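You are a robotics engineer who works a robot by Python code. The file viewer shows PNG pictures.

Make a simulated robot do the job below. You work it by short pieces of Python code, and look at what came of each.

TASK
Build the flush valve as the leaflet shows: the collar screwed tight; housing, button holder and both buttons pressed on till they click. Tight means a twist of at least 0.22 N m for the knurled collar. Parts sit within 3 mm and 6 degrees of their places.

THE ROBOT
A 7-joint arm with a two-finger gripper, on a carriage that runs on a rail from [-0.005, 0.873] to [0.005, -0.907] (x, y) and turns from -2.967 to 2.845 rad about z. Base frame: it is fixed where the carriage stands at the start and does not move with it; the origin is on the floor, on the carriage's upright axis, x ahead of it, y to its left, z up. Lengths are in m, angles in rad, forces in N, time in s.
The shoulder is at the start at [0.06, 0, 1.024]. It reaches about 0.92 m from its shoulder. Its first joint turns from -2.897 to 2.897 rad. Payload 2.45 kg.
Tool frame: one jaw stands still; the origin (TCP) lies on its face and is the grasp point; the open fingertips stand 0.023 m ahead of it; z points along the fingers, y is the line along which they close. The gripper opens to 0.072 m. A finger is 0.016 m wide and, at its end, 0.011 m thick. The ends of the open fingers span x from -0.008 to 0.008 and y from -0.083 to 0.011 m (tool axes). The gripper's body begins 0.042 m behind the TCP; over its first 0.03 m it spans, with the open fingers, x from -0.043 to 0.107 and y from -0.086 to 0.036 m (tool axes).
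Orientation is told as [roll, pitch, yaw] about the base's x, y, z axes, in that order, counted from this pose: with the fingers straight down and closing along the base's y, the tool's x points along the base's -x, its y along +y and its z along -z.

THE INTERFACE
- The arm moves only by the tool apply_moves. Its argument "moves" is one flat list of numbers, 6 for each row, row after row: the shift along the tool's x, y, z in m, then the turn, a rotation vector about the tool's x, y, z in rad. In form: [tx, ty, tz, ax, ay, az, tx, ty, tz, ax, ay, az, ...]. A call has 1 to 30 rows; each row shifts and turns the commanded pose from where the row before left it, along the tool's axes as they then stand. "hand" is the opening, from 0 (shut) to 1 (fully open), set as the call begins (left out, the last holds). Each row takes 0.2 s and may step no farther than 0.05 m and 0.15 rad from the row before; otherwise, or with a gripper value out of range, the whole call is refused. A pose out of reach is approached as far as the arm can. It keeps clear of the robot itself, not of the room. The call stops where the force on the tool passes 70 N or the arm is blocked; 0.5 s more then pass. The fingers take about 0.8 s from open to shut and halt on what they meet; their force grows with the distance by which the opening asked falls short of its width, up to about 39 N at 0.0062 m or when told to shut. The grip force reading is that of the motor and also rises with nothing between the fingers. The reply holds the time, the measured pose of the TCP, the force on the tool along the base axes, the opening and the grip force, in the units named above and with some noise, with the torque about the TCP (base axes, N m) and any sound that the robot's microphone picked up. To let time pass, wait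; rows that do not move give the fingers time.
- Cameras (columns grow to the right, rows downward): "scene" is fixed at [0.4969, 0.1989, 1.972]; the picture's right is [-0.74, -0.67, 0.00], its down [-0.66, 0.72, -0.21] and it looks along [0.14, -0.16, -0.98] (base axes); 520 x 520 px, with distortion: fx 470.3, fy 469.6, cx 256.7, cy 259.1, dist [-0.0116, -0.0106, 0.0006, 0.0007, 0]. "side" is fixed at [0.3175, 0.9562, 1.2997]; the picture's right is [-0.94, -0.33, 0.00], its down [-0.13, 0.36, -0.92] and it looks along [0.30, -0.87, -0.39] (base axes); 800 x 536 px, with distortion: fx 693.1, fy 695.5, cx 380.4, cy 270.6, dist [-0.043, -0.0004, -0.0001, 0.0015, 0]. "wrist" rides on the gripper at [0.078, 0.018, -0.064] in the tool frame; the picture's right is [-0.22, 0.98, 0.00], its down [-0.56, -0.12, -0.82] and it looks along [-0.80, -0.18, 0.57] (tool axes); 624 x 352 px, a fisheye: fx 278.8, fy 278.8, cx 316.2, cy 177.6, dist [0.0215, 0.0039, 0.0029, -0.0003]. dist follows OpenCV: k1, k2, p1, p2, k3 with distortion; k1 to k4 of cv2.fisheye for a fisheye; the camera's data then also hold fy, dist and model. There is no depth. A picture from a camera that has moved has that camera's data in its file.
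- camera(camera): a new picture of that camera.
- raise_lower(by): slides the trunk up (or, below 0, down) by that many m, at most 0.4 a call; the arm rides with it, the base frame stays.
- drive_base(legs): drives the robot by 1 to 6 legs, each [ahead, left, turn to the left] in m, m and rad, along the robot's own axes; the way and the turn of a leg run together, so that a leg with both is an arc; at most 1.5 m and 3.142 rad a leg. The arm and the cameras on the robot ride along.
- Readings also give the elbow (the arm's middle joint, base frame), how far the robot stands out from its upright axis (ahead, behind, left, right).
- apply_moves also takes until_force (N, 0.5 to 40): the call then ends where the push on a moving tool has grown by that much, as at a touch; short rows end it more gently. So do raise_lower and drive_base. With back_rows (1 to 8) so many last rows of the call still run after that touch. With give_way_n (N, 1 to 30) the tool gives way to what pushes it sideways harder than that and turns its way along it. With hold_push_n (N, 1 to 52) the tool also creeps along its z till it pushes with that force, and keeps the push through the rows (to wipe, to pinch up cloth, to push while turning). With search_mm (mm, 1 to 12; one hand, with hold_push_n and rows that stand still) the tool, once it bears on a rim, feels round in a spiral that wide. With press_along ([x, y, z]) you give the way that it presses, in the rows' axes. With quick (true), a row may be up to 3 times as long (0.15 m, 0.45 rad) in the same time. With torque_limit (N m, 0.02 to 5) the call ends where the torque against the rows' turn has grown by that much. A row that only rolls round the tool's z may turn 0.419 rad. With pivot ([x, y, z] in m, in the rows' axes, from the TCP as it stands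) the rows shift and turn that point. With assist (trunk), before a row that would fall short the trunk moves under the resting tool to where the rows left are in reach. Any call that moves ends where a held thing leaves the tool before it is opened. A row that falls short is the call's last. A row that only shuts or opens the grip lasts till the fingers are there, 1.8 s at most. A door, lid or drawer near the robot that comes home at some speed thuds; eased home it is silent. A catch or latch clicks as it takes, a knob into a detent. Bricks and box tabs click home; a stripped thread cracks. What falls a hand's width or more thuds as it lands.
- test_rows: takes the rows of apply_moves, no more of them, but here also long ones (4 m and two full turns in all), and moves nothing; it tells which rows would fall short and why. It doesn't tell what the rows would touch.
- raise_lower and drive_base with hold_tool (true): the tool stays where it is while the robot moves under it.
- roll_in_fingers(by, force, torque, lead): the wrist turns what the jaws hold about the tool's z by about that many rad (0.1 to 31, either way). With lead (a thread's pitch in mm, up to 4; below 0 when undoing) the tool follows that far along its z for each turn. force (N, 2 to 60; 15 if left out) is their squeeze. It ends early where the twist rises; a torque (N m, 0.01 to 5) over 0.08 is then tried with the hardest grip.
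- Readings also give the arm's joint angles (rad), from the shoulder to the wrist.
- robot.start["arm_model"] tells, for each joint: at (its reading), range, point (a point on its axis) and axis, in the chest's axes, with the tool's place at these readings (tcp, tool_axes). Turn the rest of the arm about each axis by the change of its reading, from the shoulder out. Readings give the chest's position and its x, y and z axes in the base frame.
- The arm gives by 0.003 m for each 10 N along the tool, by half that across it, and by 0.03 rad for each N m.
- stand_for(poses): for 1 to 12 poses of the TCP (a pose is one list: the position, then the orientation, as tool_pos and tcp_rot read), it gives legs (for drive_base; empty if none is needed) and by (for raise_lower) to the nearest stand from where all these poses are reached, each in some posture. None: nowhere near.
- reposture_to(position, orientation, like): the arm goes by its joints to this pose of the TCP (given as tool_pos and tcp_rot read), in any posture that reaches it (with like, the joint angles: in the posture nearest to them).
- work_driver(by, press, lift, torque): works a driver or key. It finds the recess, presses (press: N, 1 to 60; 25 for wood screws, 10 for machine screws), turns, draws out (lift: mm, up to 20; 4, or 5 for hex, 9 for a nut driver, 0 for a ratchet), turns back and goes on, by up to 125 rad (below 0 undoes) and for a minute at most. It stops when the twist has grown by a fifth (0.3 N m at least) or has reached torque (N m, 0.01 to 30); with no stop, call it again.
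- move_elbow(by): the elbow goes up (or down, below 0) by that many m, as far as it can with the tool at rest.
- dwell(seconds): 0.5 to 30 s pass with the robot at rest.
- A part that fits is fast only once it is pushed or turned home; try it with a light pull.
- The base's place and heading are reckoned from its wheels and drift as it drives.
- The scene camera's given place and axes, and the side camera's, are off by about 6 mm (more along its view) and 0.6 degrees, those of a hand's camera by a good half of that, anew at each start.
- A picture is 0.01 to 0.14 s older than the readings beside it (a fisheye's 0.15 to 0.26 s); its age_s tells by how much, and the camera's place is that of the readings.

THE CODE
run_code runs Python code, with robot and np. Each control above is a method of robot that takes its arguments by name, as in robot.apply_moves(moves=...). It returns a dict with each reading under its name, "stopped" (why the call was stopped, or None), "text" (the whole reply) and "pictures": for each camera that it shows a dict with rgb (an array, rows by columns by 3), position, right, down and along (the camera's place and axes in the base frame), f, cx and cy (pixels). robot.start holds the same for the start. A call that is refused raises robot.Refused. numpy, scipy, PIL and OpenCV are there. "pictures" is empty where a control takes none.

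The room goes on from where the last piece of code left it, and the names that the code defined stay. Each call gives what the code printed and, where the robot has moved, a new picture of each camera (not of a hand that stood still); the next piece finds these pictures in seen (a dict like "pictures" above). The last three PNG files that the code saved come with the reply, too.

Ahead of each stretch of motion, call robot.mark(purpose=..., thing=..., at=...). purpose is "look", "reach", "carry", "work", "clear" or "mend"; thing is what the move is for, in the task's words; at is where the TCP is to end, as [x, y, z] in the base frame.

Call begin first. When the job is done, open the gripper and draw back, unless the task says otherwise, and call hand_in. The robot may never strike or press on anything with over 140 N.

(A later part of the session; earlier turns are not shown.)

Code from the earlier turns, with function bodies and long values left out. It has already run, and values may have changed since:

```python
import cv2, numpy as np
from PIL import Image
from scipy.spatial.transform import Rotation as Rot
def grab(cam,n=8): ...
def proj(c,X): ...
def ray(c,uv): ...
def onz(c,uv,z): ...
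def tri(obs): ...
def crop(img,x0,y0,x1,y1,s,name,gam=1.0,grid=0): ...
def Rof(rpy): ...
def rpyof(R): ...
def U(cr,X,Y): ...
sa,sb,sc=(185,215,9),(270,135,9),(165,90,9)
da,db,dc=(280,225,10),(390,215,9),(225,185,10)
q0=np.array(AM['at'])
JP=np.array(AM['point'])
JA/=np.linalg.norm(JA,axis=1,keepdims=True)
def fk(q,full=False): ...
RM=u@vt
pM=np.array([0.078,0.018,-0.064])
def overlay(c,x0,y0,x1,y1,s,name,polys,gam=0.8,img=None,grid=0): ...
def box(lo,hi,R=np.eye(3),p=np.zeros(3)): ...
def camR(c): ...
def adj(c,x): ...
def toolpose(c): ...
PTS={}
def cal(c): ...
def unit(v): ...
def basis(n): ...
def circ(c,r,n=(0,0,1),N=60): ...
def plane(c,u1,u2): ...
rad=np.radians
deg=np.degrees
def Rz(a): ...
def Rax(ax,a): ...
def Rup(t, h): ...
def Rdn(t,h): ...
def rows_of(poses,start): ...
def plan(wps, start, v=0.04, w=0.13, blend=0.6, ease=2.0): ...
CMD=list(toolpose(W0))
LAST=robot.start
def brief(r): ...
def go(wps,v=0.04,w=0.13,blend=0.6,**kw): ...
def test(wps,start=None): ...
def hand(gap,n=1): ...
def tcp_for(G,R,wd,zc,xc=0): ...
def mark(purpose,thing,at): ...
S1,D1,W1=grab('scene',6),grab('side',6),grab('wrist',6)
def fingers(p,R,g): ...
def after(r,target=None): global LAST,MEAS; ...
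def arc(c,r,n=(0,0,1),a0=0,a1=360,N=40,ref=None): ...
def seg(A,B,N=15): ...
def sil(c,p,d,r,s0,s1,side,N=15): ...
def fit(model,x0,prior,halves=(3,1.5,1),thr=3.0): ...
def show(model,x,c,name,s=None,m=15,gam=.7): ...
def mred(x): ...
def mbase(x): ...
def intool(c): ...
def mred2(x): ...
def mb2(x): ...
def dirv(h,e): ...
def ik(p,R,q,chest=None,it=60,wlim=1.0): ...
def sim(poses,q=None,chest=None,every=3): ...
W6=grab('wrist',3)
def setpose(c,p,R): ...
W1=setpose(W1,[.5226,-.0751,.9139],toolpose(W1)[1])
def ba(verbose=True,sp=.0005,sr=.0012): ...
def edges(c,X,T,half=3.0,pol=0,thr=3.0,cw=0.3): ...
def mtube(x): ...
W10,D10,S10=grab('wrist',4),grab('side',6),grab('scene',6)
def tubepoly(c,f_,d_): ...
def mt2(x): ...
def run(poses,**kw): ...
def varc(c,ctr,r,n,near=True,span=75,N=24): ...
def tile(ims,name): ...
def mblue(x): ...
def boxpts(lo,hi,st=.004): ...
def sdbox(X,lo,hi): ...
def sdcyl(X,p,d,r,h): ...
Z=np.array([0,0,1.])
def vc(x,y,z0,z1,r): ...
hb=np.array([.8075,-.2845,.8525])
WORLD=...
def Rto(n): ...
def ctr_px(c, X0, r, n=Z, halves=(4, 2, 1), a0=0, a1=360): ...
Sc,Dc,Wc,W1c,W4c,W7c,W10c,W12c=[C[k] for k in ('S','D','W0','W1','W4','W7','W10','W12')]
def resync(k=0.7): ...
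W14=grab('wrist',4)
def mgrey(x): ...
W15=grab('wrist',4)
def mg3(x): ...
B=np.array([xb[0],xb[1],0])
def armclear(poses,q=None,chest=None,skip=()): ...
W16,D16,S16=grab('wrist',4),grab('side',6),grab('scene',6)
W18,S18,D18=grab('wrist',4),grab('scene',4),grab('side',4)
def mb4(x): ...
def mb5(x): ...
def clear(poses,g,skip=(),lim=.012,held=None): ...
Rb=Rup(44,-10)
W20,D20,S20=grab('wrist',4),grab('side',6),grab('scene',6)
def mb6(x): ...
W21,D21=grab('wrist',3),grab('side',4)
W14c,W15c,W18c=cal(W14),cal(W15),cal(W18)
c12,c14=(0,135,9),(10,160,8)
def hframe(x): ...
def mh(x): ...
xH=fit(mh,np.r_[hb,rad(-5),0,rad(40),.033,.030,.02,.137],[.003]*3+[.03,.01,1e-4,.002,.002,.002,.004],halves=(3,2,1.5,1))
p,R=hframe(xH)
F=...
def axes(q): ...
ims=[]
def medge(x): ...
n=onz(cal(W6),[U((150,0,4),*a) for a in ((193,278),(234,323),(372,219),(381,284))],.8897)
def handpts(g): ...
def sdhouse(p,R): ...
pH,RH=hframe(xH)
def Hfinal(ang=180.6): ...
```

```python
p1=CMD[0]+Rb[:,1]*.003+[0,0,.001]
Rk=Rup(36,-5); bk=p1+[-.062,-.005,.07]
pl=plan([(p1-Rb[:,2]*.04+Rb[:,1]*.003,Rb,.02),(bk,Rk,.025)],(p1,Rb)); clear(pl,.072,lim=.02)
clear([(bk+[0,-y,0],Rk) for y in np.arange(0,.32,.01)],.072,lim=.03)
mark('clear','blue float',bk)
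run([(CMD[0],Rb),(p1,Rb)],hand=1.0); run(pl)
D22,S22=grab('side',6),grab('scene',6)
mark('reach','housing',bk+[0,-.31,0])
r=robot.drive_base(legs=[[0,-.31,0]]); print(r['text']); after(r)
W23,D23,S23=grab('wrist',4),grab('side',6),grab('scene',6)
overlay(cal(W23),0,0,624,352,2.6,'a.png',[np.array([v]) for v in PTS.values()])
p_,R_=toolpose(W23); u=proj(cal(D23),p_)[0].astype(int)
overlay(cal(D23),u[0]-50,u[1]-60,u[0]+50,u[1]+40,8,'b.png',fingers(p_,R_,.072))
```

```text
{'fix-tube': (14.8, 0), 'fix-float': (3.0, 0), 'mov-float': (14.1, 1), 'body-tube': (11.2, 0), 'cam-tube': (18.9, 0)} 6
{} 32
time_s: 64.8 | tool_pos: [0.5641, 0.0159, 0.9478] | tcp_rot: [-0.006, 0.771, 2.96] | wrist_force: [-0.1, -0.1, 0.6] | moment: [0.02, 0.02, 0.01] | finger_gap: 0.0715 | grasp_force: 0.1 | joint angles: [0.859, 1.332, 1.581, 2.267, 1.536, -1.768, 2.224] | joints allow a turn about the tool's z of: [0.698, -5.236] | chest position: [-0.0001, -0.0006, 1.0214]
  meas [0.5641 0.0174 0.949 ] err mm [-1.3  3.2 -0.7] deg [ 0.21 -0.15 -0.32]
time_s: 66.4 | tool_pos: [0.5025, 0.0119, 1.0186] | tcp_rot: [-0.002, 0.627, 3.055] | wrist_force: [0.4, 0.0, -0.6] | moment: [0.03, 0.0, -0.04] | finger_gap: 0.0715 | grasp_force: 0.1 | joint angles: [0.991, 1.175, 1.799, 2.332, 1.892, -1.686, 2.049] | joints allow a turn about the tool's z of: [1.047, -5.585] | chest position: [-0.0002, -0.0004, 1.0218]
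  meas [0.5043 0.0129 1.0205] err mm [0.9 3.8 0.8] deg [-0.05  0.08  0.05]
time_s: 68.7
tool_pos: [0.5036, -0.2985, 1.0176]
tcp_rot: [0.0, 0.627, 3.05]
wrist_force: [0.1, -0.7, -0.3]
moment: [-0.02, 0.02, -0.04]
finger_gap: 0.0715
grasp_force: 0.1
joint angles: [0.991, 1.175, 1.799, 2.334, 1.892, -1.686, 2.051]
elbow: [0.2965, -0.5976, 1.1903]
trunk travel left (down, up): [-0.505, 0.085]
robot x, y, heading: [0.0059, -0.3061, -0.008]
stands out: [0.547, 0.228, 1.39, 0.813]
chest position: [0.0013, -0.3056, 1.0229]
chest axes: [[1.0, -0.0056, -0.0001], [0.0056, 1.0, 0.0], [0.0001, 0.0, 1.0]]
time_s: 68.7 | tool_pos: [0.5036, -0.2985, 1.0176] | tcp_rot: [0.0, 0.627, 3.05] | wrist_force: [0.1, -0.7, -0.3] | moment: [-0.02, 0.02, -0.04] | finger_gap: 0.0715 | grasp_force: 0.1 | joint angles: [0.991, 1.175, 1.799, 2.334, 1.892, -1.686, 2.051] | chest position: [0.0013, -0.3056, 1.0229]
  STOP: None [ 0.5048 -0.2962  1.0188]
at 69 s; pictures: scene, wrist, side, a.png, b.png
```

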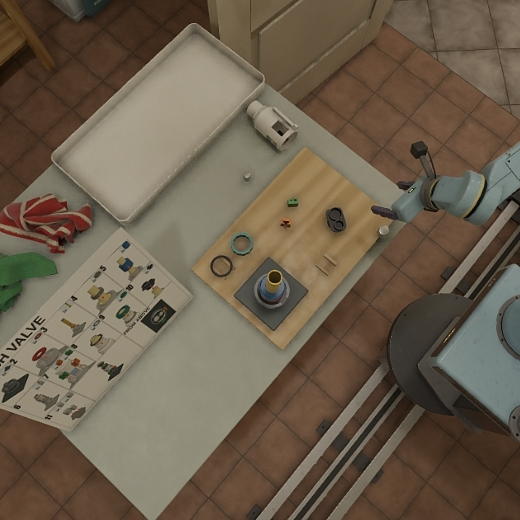

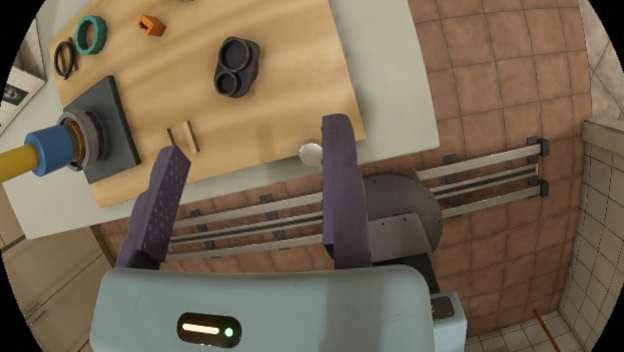

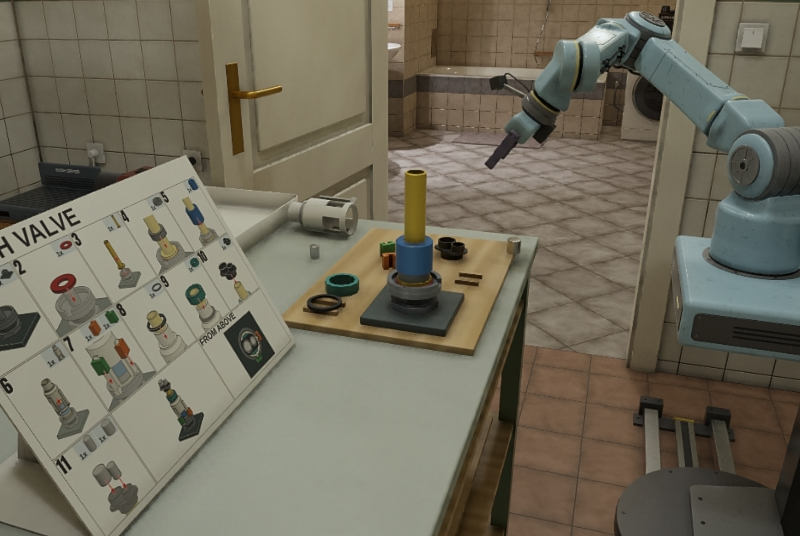

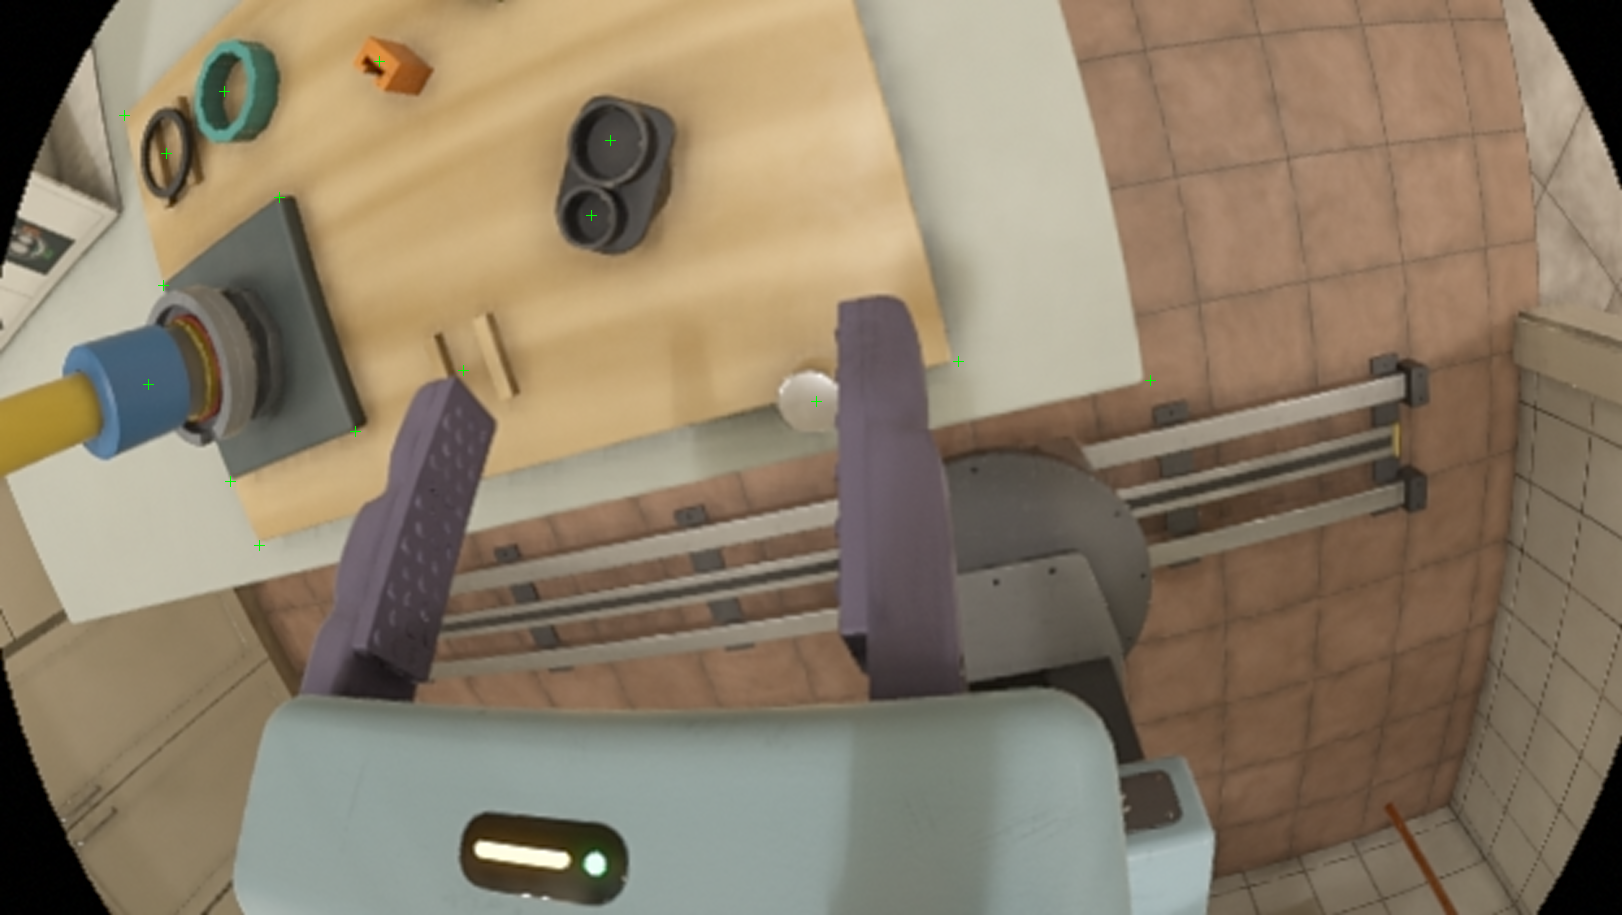

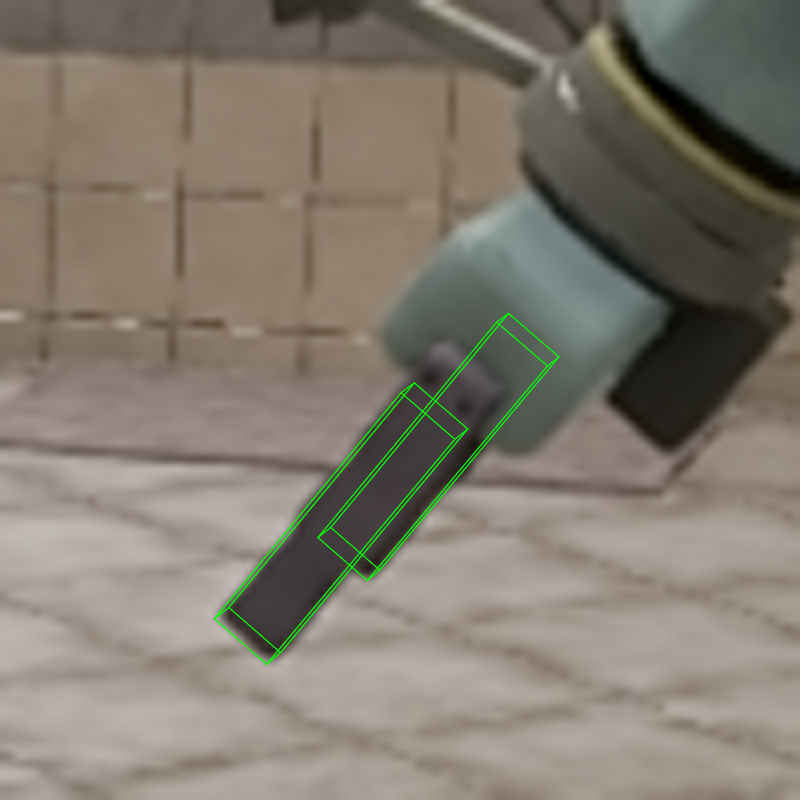

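```python
CMD[0]=(MEAS[0]+np.array(LAST['tool_pos']))/2
def hgrasp(roll,a,s,extra=0.003):
    Rg=Rax(RH[:,2],roll)@Rup(a,deg(xH[3])); pg=tcp_for(pH+RH[:,2]*s,Rg,.0668+extra,.016); p0=tcp_for(pH+RH[:,2]*s,Rg,.0668,.016)
    Rf=Hfinal()@RH.T@Rg; pf=np.array([B[0],B[1],.8825])-Rf@(Rg.T@(pH-p0)); return pg,Rg,pf,Rf
for a in (20,21,22):
    pg,Rg,pf,Rf=hgrasp(8,a,.056); up=Rax(RH[:,2],8)@Z
    pre=pg+up*.06; print(a); test([(pre,Rg),(pg,Rg)])
pg,Rg,pf,Rf=hgrasp(8,21,.056); pre=pg+up*.06+[-.01,0,0]
wp1=[(pre+[-.02,0,.03],Rg),(pre,Rg),(pg,Rg)]; q=sim(plan(wp1,CMD),every=5)
for tm,hm in ((70,-15),(90,0),(50,-30),(90,30)):
    wp2=[(pg+[-.015,0,.06],Rg),(np.array([.70,-.12,1.10]),Rup(tm,hm)),(pf+[0,0,.195],Rf),(pf,Rf)]
    print(tm,hm); test(wp1+wp2); sim(plan(wp2,(pg,Rg)),q,every=5)
```

```text
20
every row is in reach
21
every row is in reach
22
every row is in reach
0 [ 0.98  1.2   1.79  2.3   1.88 -1.69  2.02] err 0.0 dq 0.04 elbow [ 0.3  -0.29  0.16]
5 [ 0.75  1.44  1.74  1.62  1.87 -1.68  1.5 ] err 0.0 dq 0.16 elbow [ 0.38 -0.25  0.06]
10 [ 0.3   1.56  1.81  0.56  1.85 -1.56  0.8 ] err 0.0 dq 0.16 elbow [ 0.46 -0.09  0.01]
12 [ 0.25  1.6   1.8   0.45  1.81 -1.48  0.71] err 0.0 dq 0.03 elbow [ 0.46 -0.06 -0.01]
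70 -15
every row is in reach
0 [ 0.27  1.59  1.8   0.5   1.82 -1.51  0.75] err 0.0 dq 0.05 elbow [ 0.46 -0.07 -0.  ]
5 [ 0.48  1.42  1.68  1.41  1.51 -1.56  1.62] err 0.0 dq 0.19 elbow [ 0.43 -0.15  0.07]
10 [ 0.26  1.17  1.5   1.74  1.37 -2.1   2.45] err 0.0 dq 0.18 elbow [ 0.43 -0.06  0.15]
15 [-1.37  0.91 -0.78  1.74  1.96 -1.46  3.  ] err 0.0 dq 0.23 elbow [0.16 0.32 0.23]
20 [-1.55  1.57 -1.16  1.65  2.4  -1.03  2.9 ] err 0.0 dq 0.12 elbow [ 0.1   0.41 -0.01]
21 [-1.57  1.63 -1.21  1.64  2.47 -0.98  2.85] err 0.0 dq 0.07 elbow [ 0.1   0.4  -0.04]
90 0
every row is in reach
0 [ 0.27  1.59  1.8   0.5   1.82 -1.51  0.75] err 0.0 dq 0.05 elbow [ 0.46 -0.07 -0.  ]
5 [ 0.54  1.51  1.75  1.44  1.39 -1.42  1.44] err 0.0 dq 0.15 elbow [ 0.43 -0.18  0.03]
10 [ 0.45  1.51  1.74  1.84  0.76 -1.71  1.94] err 0.0 dq 0.11 elbow [ 0.44 -0.14  0.03]
15 [-0.07  1.79  1.94  1.81  0.41 -2.67  2.04] err 0.0 dq 0.15 elbow [ 0.46  0.06 -0.08]
20 [-0.16  2.06  1.82  1.68  0.19 -2.82  2.28] err 0.0 dq 0.24 elbow [ 0.41  0.09 -0.18]
21 [-0.14  2.06  1.74  1.64  0.26 -2.86  2.41] err 10.1 dq 0.13 elbow [ 0.41  0.09 -0.18]
22 [-0.13  2.06  1.72  1.63  0.28 -2.86  2.44] err 14.2 dq 0.03 elbow [ 0.41  0.08 -0.19]
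50 -30
every row is in reach
0 [ 0.27  1.59  1.8   0.5   1.82 -1.51  0.75] err 0.0 dq 0.05 elbow [ 0.46 -0.07 -0.  ]
5 [ 0.42  1.37  1.64  1.25  1.74 -1.67  1.64] err 0.0 dq 0.19 elbow [ 0.44 -0.13  0.08]
10 [ 0.17  1.04  1.38  1.46  1.85 -2.    2.41] err 0.0 dq 0.13 elbow [ 0.41 -0.02  0.2 ]
15 [-0.31  0.76  0.69  1.71  1.86 -2.15  3.  ] err 0.0 dq 0.29 elbow [0.34 0.12 0.27]
20 [-1.49  1.2  -1.01  1.72  2.12 -1.25  3.  ] err 0.0 dq 0.13 elbow [0.12 0.38 0.13]
24 [-1.57  1.64 -1.21  1.64  2.48 -0.97  2.84] err 0.0 dq 0.07 elbow [ 0.1   0.4  -0.04]
90 30
would fall short: row 7 (row 7: joint 2, 6 at its end (1 is at the shoulder); short by 0.034 m and 0.0 rad; another posture of the arm reaches the last pose; with assist the robot looks for a place from which the rows are in reach)
0 [ 0.27  1.59  1.8   0.5   1.82 -1.51  0.75] err 0.0 dq 0.05 elbow [ 0.46 -0.07 -0.  ]
5 [ 0.58  1.58  1.83  1.39  1.49 -1.31  1.14] err 0.0 dq 0.14 elbow [ 0.42 -0.19  0.01]
10 [ 0.57  1.72  1.96  1.82  0.83 -1.09  1.24] err 0.0 dq 0.13 elbow [ 0.42 -0.19 -0.05]
15 [ 0.25  1.84  2.01  2.01  0.37 -1.81  1.59] err 0.0 dq 0.22 elbow [ 0.45 -0.07 -0.09]
20 [-0.2   1.89  2.04  1.75  0.06 -2.57  1.82] err 0.0 dq 0.09 elbow [ 0.44  0.11 -0.11]
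25 [-0.14  2.06  1.74  1.64  0.26 -2.86  2.41] err 10.1 dq 0.13 elbow [ 0.41  0.09 -0.18]
26 [-0.13  2.06  1.72  1.63  0.28 -2.86  2.44] err 14.2 dq 0.03 elbow [ 0.41  0.08 -0.19]
at 69 s; pictures: scene, wrist, side
```

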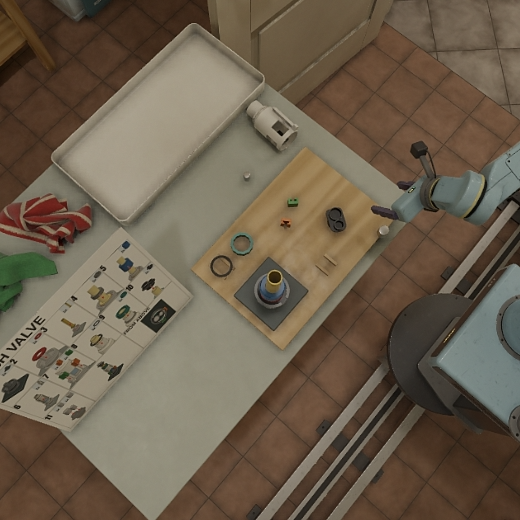

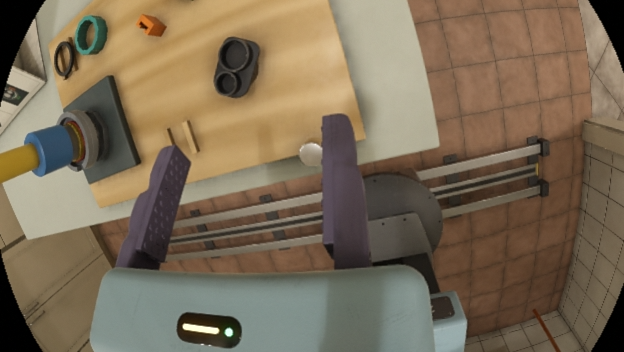

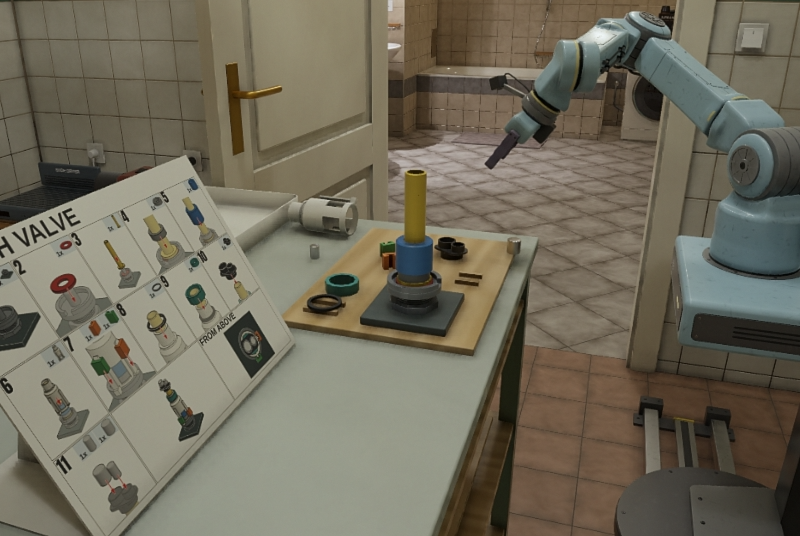

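```python
pg,Rg,pf,Rf=hgrasp(8,20.5,.056); pre=pg+up*.055+[-.005,0,0]
pl=plan([(pre+[-.02,0,.03],Rg),(pre,Rg,.015)],CMD); clear(pl,.072); armclear(pl)
mark('reach','housing',pg)
run(pl)
W24,D24,S24=grab('wrist',4),grab('side',6),grab('scene',6); Wx=cal(W24)
def hpolys(c,p,R):
    a=R[:,2]; k=R[:,0]; o=[sil(c,p,a,.0334,0,.102,1)[0],sil(c,p,a,.0334,0,.102,-1)[0],circ(p,.0334,a),circ(p+a*.102,.0334,a),circ(p+a*.136,.0203,a)]
    for w in (45,135,225,315):
        d=Rax(a,w)@k
        if d@(c['position']-p)>0.04: o.append(np.r_[arc(p+a*.012,.0334,a,w-25,w+25,10,k)[0],arc(p+a*.048,.0334,a,w+25,w-25,10,k)[0],arc(p+a*.012,.0334,a,w-25,w-25,1,k)[0]])
    return o+[(X,(255,0,0)) for X in box([.039,-.006,.012],[.042,.006,.082],R,p)+box([.033,-.006,0],[.046,.006,.011],R,p)+box([-.006,.039,.012],[.006,.042,.082],R,p)]
overlay(Wx,150,0,450,300,4,'a.png',hpolys(Wx,pH,RH),1.0)
```

```text
{} 13
arm {} [ 0.27  1.53  1.82  0.47  1.87 -1.59  0.76]
time_s: 71.6 | tool_pos: [0.8488, -0.3336, 0.9185] | tcp_rot: [-0.148, 0.351, 3.017] | wrist_force: [-1.2, 0.1, 0.8] | moment: [0.02, 0.01, -0.05] | finger_gap: 0.0715 | grasp_force: 0.1 | joint angles: [0.271, 1.527, 1.796, 0.485, 1.897, -1.592, 0.77] | joints allow a turn about the tool's z of: [2.269, -3.665] | chest position: [0.0016, -0.3047, 1.0201]
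  meas [ 0.8513 -0.3321  0.9181] err mm [0.9 0.8 0.2] deg [ 0.08  0.13 -0.  ]
at 72 s; pictures: scene, wrist, side, a.png
```

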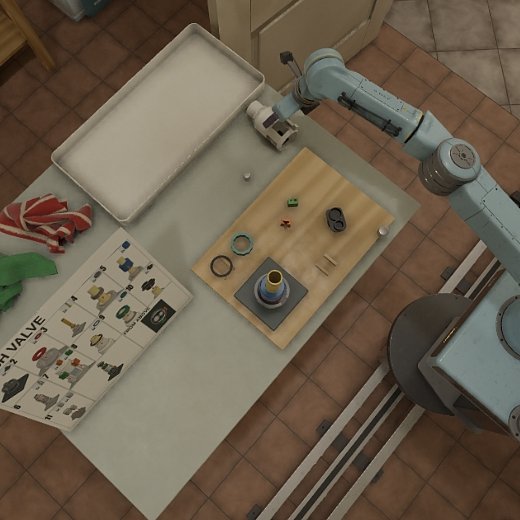

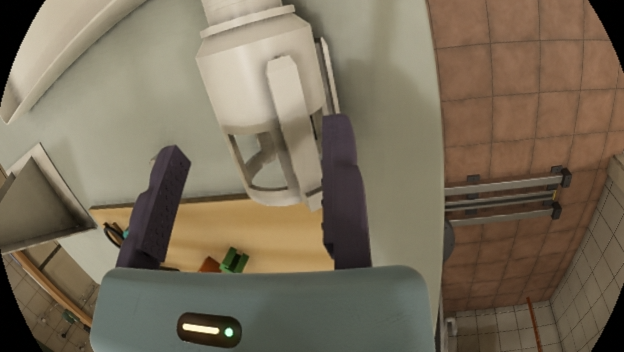

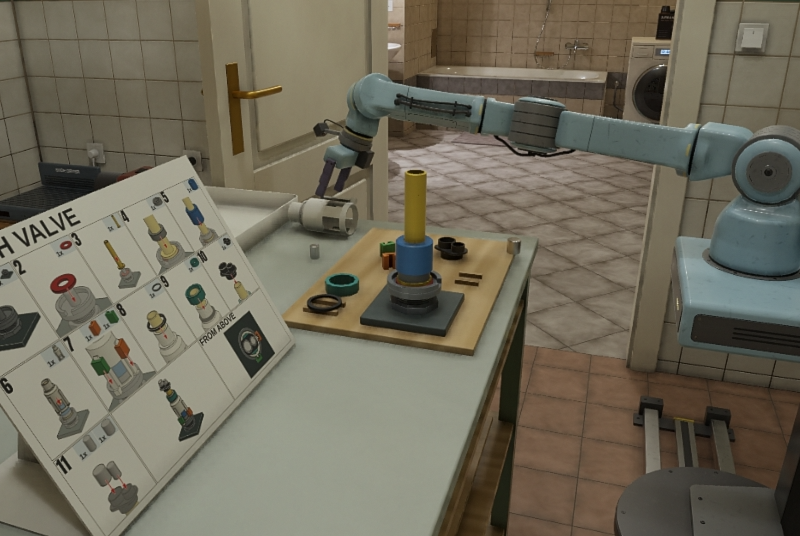

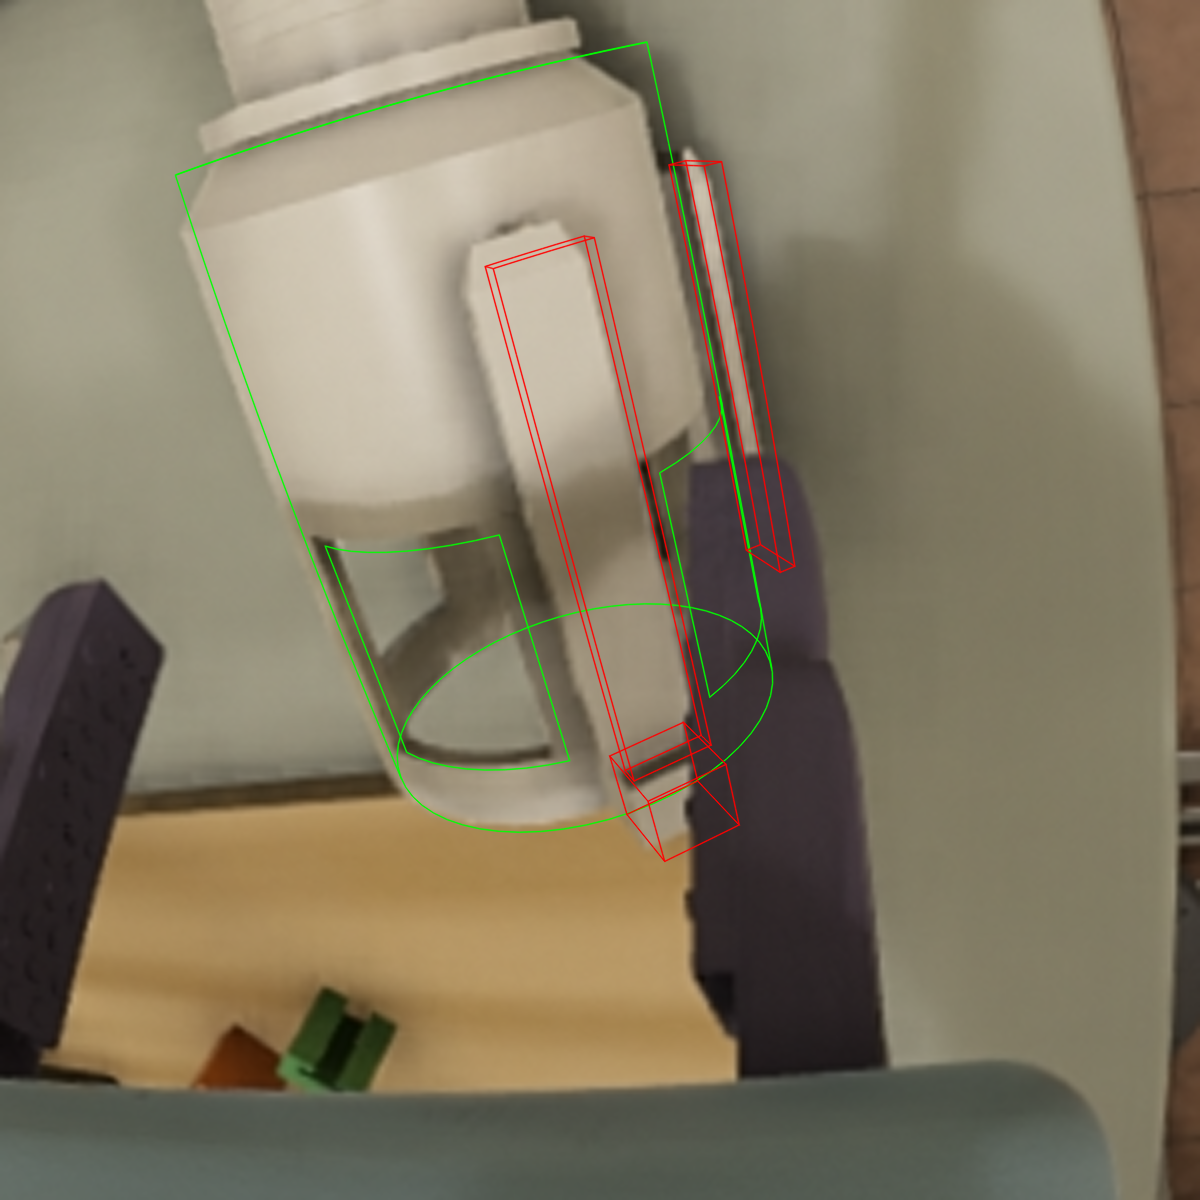

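```python
def mh2(x,c=None):
    c=c or Wx; p,R=hframe(x); a=R[:,2]; k=R[:,0]; ro=.0333; L=lambda *v:p+R@np.array(v)
    return [(c,sil(c,p,a,ro,.005,.088,-1,25)),(c,sil(c,p,a,ro,.05,.088,1)),(c,arc(p,ro,a,-95,-25,20,k)),(c,arc(p+a*.048,ro,a,-66,-24,15,k)),(c,arc(p+a*.012,ro,a,-66,-24,15,k)),
     (c,arc(p+a*x[6],ro,a,-90,40,20,k)),(c,arc(p+a*x[7],x[8],a,-90,40,20,k)),(c,sil(c,p,a,x[8],x[7]+.0005,x[7]+.003,1,4)),(c,sil(c,p,a,x[8],x[7]+.0005,x[7]+.003,-1,4)),(c,sil(c,p,a,x[9],.109,.12,-1,8)),
     (c,seg(L(.042,.006,.033),L(.042,.006,.05))),(c,seg(L(.042,-.006,.035),L(.042,-.006,.075)))]
xW=fit(mh2,np.r_[pH+[.002,.002,0],xH[3:6],.092,.101,.025,.02],[.002,.002,.0007,.01,.002,.03,.003,.003,.002,.001],halves=(3,2,1.5,1),thr=2); print(deg(xW[3:6]))
show(mh2,xW,Wx,'a.png',s=5,gam=1.2)
```

```text
fit [ 0.8097 -0.2831  0.8536 -0.0703  0.0005  0.7115  0.0929  0.1021  0.0268  0.0208] sd [0.0001 0.0001 0.0002 0.0014 0.0017 0.0024 0.0002 0.0002 0.0001 0.0001] med px 0.16 n [20, 15, 20, 9, 13, 20, 20, 4, 4, 8, 15, 2]
[-4.0268156   0.03024379 40.76616235]
a.png (179, 0, 5)
at 72 s; pictures: a.png
```

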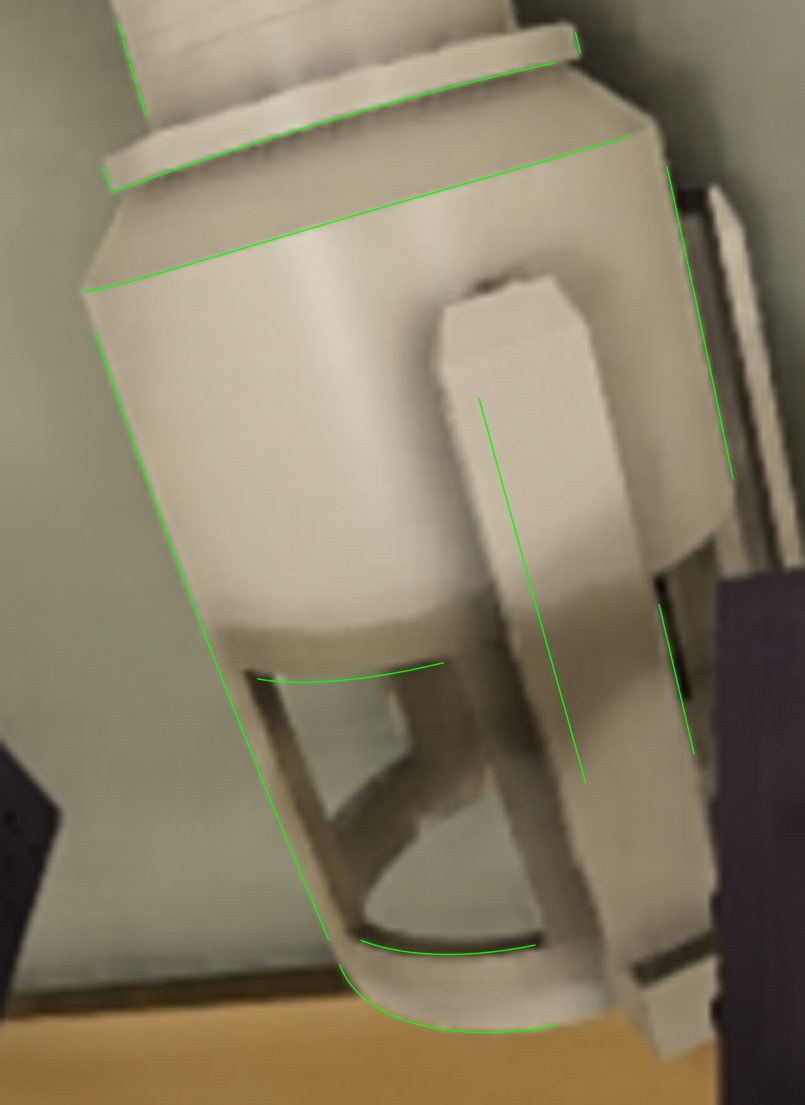

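```python
xW[5]=rad(38); pH,RH=hframe(xW); pH=pH-toolpose(W24)[0]+CMD[0]; xH[3]=xW[3]
pg,Rg,pf,Rf=hgrasp(8,20.5,.057,extra=.004)
go([(pg+up*.035,Rg)],v=.012)
r=go([(pg,Rg)],v=.005,blend=0,until_force=4)
W25,D25=grab('wrist',4),grab('side',4); Wx=cal(W25); o=toolpose(W25)[0]-CMD[0]
overlay(Wx,130,0,430,300,4,'a.png',hpolys(Wx,pH+o,RH),1.0)
crop(D25,270,140,390,250,9,'b.png',.8)
```

```text
time_s: 72.8 | tool_pos: [0.8564, -0.3309, 0.8982] | tcp_rot: [-0.146, 0.351, 3.017] | wrist_force: [-0.1, 0.4, 0.5] | moment: [-0.02, 0.02, -0.03] | finger_gap: 0.0715 | grasp_force: 0.0 | joint angles: [0.211, 1.541, 1.796, 0.36, 1.883, -1.546, 0.681] | joints allow a turn about the tool's z of: [2.443, -3.665] | chest position: [0.0015, -0.3048, 1.0201]
  meas [ 0.857  -0.3298  0.8989] err mm [-0.2 -0.4  0.9] deg [-0.01  0.05 -0.11]
time_s: 74.9 | tool_pos: [0.8562, -0.3265, 0.8634] | tcp_rot: [-0.146, 0.351, 3.017] | wrist_force: [0.1, -0.8, 0.0] | moment: [0.02, 0.0, -0.01] | finger_gap: 0.0715 | grasp_force: 0.1 | joint angles: [0.22, 1.59, 1.77, 0.394, 1.857, -1.485, 0.682] | joints allow a turn about the tool's z of: [2.269, -3.665] | chest position: [0.0015, -0.3048, 1.0201]
  meas [ 0.8564 -0.3243  0.8645] err mm [-1.1  0.3  1.2] deg [-0.14  0.14 -0.22]
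at 75 s; pictures: scene, wrist, side, a.png, b.png
```

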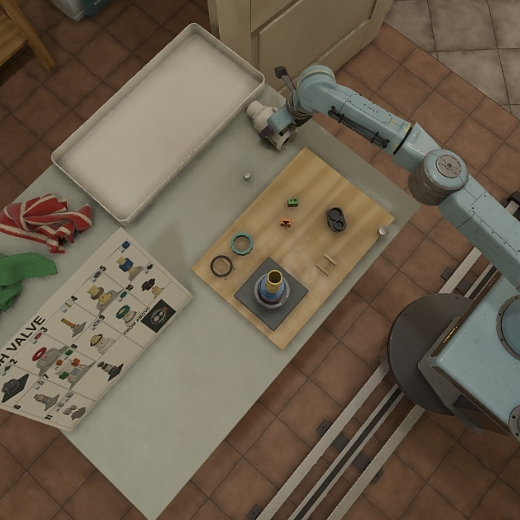

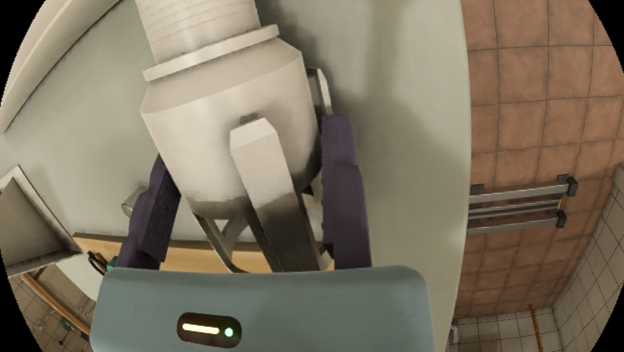

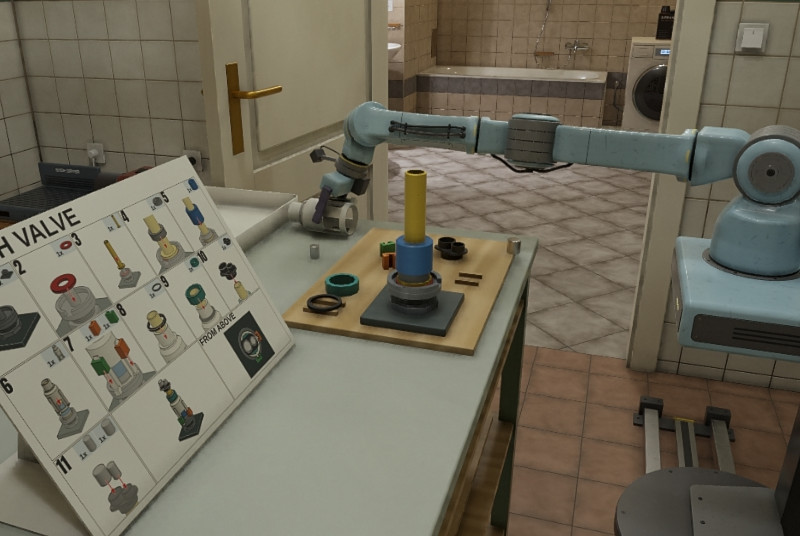

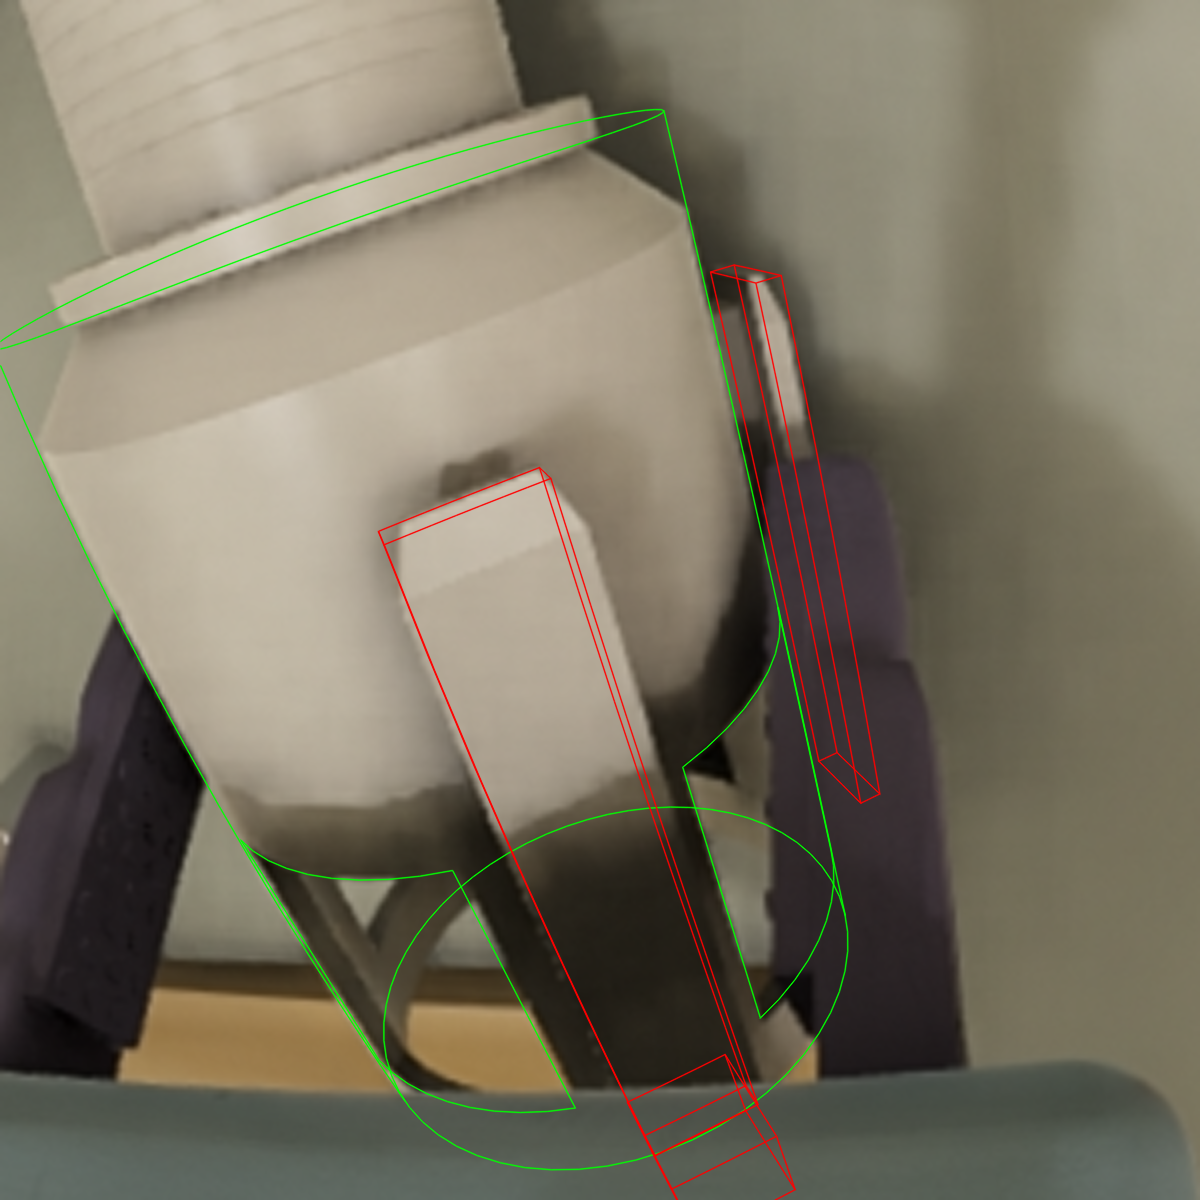

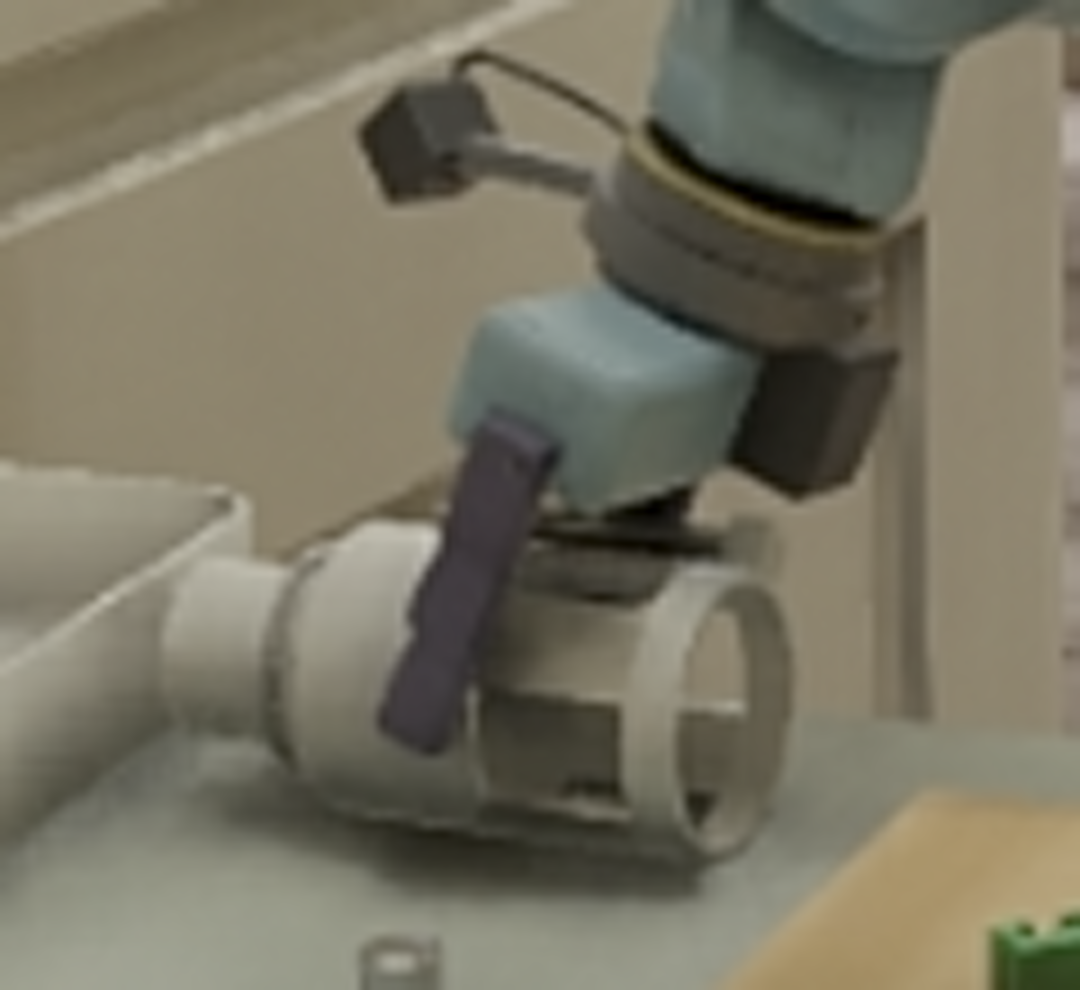

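```python
run([(CMD[0]-Rg[:,1]*.0012,Rg)]*2,hand=.058/.072)
W26=grab('wrist',6); Tx=intool(W26)
RhT0=Rg.T@RH; phT0=Rg.T@(pH-CMD[0]); phT0[1]=-.0335
def hfr(x): return x[:3],RhT0@Rot.from_rotvec(x[3:6]).as_matrix()
def mh3(x):
    c=Tx; p,R=hfr(x); a=R[:,2]; k=R[:,0]; ro=.0333; L=lambda *v:p+R@np.array(v)
    return [(c,sil(c,p,a,ro,.012,.088,-1,30)),(c,sil(c,p,a,ro,.068,.09,1)),(c,arc(p+a*.0485,ro,a,-66,-24,15,k)),
     (c,arc(p+a*.0929,ro,a,-90,40,20,k)),(c,arc(p+a*.1021,.0268,a,-90,40,20,k)),(c,sil(c,p,a,.0208,.109,.125,-1,10)),(c,sil(c,p,a,.0208,.109,.116,1,6)),
     (c,seg(L(.042,x[6],.045),L(.042,x[6],.075))),(c,seg(L(.042,-x[6],.045),L(.042,-x[6],.075)))]
xI=fit(mh3,np.r_[phT0,0,0,.015,.0065],[.001]*3+[.01,.003,.03,.001],halves=(3,2,1.5,1),thr=2); print(phT0,deg(xI[3:6]))
show(mh3,xI,Tx,'a.png',s=4,gam=1.2)
phT,RhT=hfr(xI)
Rf=Hfinal()@RhT.T; pf=np.array([B[0],B[1],.8825])-Rf@phT
heldH=np.concatenate([circ(phT+RhT[:,2]*s,r_,RhT[:,2]) for s,r_ in ((0,.046),(.05,.042),(.09,.034),(.136,.021))])
for tm,hm,pm in ((60,-25,[.70,-.12,1.08]),(55,-35,[.70,-.10,1.10]),(70,-15,[.70,-.12,1.10])):
    wp2=[(CMD[0]+[-.015,0,.06],Rg,.02),(np.array(pm),Rup(tm,hm)),(pf+[0,0,.20],Rf),(pf+[0,0,.18],Rf,.012)]
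    pl=plan(wp2,CMD,w=.11); print(tm,hm); test(wp2+[(pf,Rf)]); sim(pl,every=3); clear(pl,.067,skip=('housing',),held=heldH,lim=.02); armclear(pl)
```

```text
time_s: 75.5 | tool_pos: [0.8574, -0.3242, 0.8643] | tcp_rot: [-0.146, 0.351, 3.019] | wrist_force: [-0.4, 0.0, -0.1] | moment: [-0.04, 0.03, -0.01] | finger_gap: 0.0658 | grasp_force: 24.1 | joint angles: [0.206, 1.588, 1.773, 0.368, 1.859, -1.484, 0.668] | joints allow a turn about the tool's z of: [2.269, -3.665] | chest position: [0.0016, -0.3046, 1.0201]
  meas [ 0.8578 -0.3224  0.8632] err mm [ 0.2  1.  -0.2] deg [-0.02  0.08 -0.04]
fit [-0.0523 -0.0336 -0.0046  0.0006  0.0332  0.0131  0.0067] sd [0.0001 0.0002 0.0002 0.0011 0.0032 0.0016 0.    ] med px 0.24 n [26, 14, 8, 12, 5, 6, 0, 10, 3]
[-0.05340084 -0.0335     -0.00393364] [0.0341671  1.90430093 0.75090117]
a.png (122, 0, 4)
60 -25
every row is in reach
0 [ 0.23  1.58  1.77  0.41  1.86 -1.49  0.69] err 0.0 dq 0.04 elbow [ 0.46 -0.06  0.  ]
3 [ 0.34  1.52  1.75  0.69  1.89 -1.58  0.91] err 0.0 dq 0.13 elbow [ 0.45 -0.1   0.03]
6 [ 0.45  1.4   1.63  1.28  1.67 -1.58  1.57] err 0.0 dq 0.21 elbow [ 0.44 -0.14  0.07]
9 [ 0.34  1.2   1.49  1.52  1.6  -1.8   2.15] err 0.0 dq 0.18 elbow [ 0.43 -0.09  0.14]
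12 [ 0.15  1.03  1.31  1.64  1.66 -2.08  2.6 ] err 0.0 dq 0.13 elbow [ 0.41 -0.02  0.2 ]
15 [-0.11  0.87  0.98  1.73  1.78 -2.3   2.98] err 0.0 dq 0.13 elbow [0.38 0.07 0.24]
18 [-1.19  0.76 -0.49  1.73  1.93 -1.66  3.  ] err 0.0 dq 0.36 elbow [0.19 0.28 0.27]
21 [-1.37  0.91 -0.77  1.73  1.99 -1.49  2.99] err 0.0 dq 0.06 elbow [0.15 0.32 0.23]
{'held-table': (-5.7, 0), 'held-tray': (9.5, 0)} 22
arm {} [-1.37  0.91 -0.77  1.73  1.99 -1.49  2.99]
55 -35
every row is in reach
0 [ 0.23  1.58  1.77  0.4   1.86 -1.49  0.69] err 0.0 dq 0.04 elbow [ 0.46 -0.06  0.  ]
3 [ 0.33  1.53  1.76  0.66  1.89 -1.59  0.9 ] err 0.0 dq 0.11 elbow [ 0.46 -0.1   0.03]
6 [ 0.41  1.39  1.62  1.17  1.75 -1.62  1.55] err 0.0 dq 0.21 elbow [ 0.44 -0.12  0.08]
9 [ 0.29  1.19  1.47  1.36  1.76 -1.82  2.11] err 0.0 dq 0.17 elbow [ 0.43 -0.07  0.15]
12 [ 0.07  1.01  1.27  1.4   1.88 -2.06  2.52] err 0.0 dq 0.12 elbow [0.41 0.01 0.21]
15 [-0.08  0.88  1.03  1.58  1.86 -2.17  2.82] err 0.0 dq 0.1 elbow [0.38 0.06 0.24]
18 [-0.57  0.7   0.35  1.69  1.9  -2.03  3.  ] err 0.0 dq 0.44 elbow [0.3  0.17 0.29]
21 [-1.3   0.84 -0.65  1.73  1.96 -1.59  3.  ] err 0.0 dq 0.17 elbow [0.17 0.3  0.25]
23 [-1.37  0.91 -0.77  1.73  1.99 -1.48  2.99] err 0.0 dq 0.06 elbow [0.15 0.32 0.23]
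{'held-table': (-5.9, 0), 'held-tray': (9.4, 0)} 24
arm {} [-1.37  0.91 -0.77  1.73  1.99 -1.48  2.99]
70 -15
every row is in reach
0 [ 0.23  1.58  1.77  0.4   1.86 -1.49  0.69] err 0.0 dq 0.04 elbow [ 0.46 -0.06  0.  ]
3 [ 0.34  1.53  1.76  0.67  1.89 -1.58  0.9 ] err 0.0 dq 0.12 elbow [ 0.45 -0.1   0.02]
6 [ 0.48  1.43  1.67  1.28  1.62 -1.51  1.44] err 0.0 dq 0.18 elbow [ 0.43 -0.15  0.06]
9 [ 0.44  1.3   1.6   1.58  1.41 -1.66  1.93] err 0.0 dq 0.15 elbow [ 0.43 -0.13  0.11]
12 [ 0.29  1.16  1.5   1.72  1.37 -1.98  2.36] err 0.0 dq 0.14 elbow [ 0.43 -0.07  0.16]
15 [ 0.05  1.01  1.24  1.78  1.61 -2.43  2.9 ] err 0.0 dq 0.19 elbow [0.41 0.02 0.21]
18 [-1.21  0.77 -0.53  1.74  1.91 -1.63  3.  ] err 0.0 dq 0.33 elbow [0.19 0.28 0.27]
21 [-1.37  0.91 -0.78  1.73  1.99 -1.48  2.99] err 0.0 dq 0.06 elbow [0.15 0.33 0.23]
{'held-table': (-5.9, 0), 'held-tray': (9.4, 0)} 22
arm {} [-1.37  0.91 -0.78  1.73  1.99 -1.48  2.99]
at 75 s; pictures: scene, wrist, side, a.png
```

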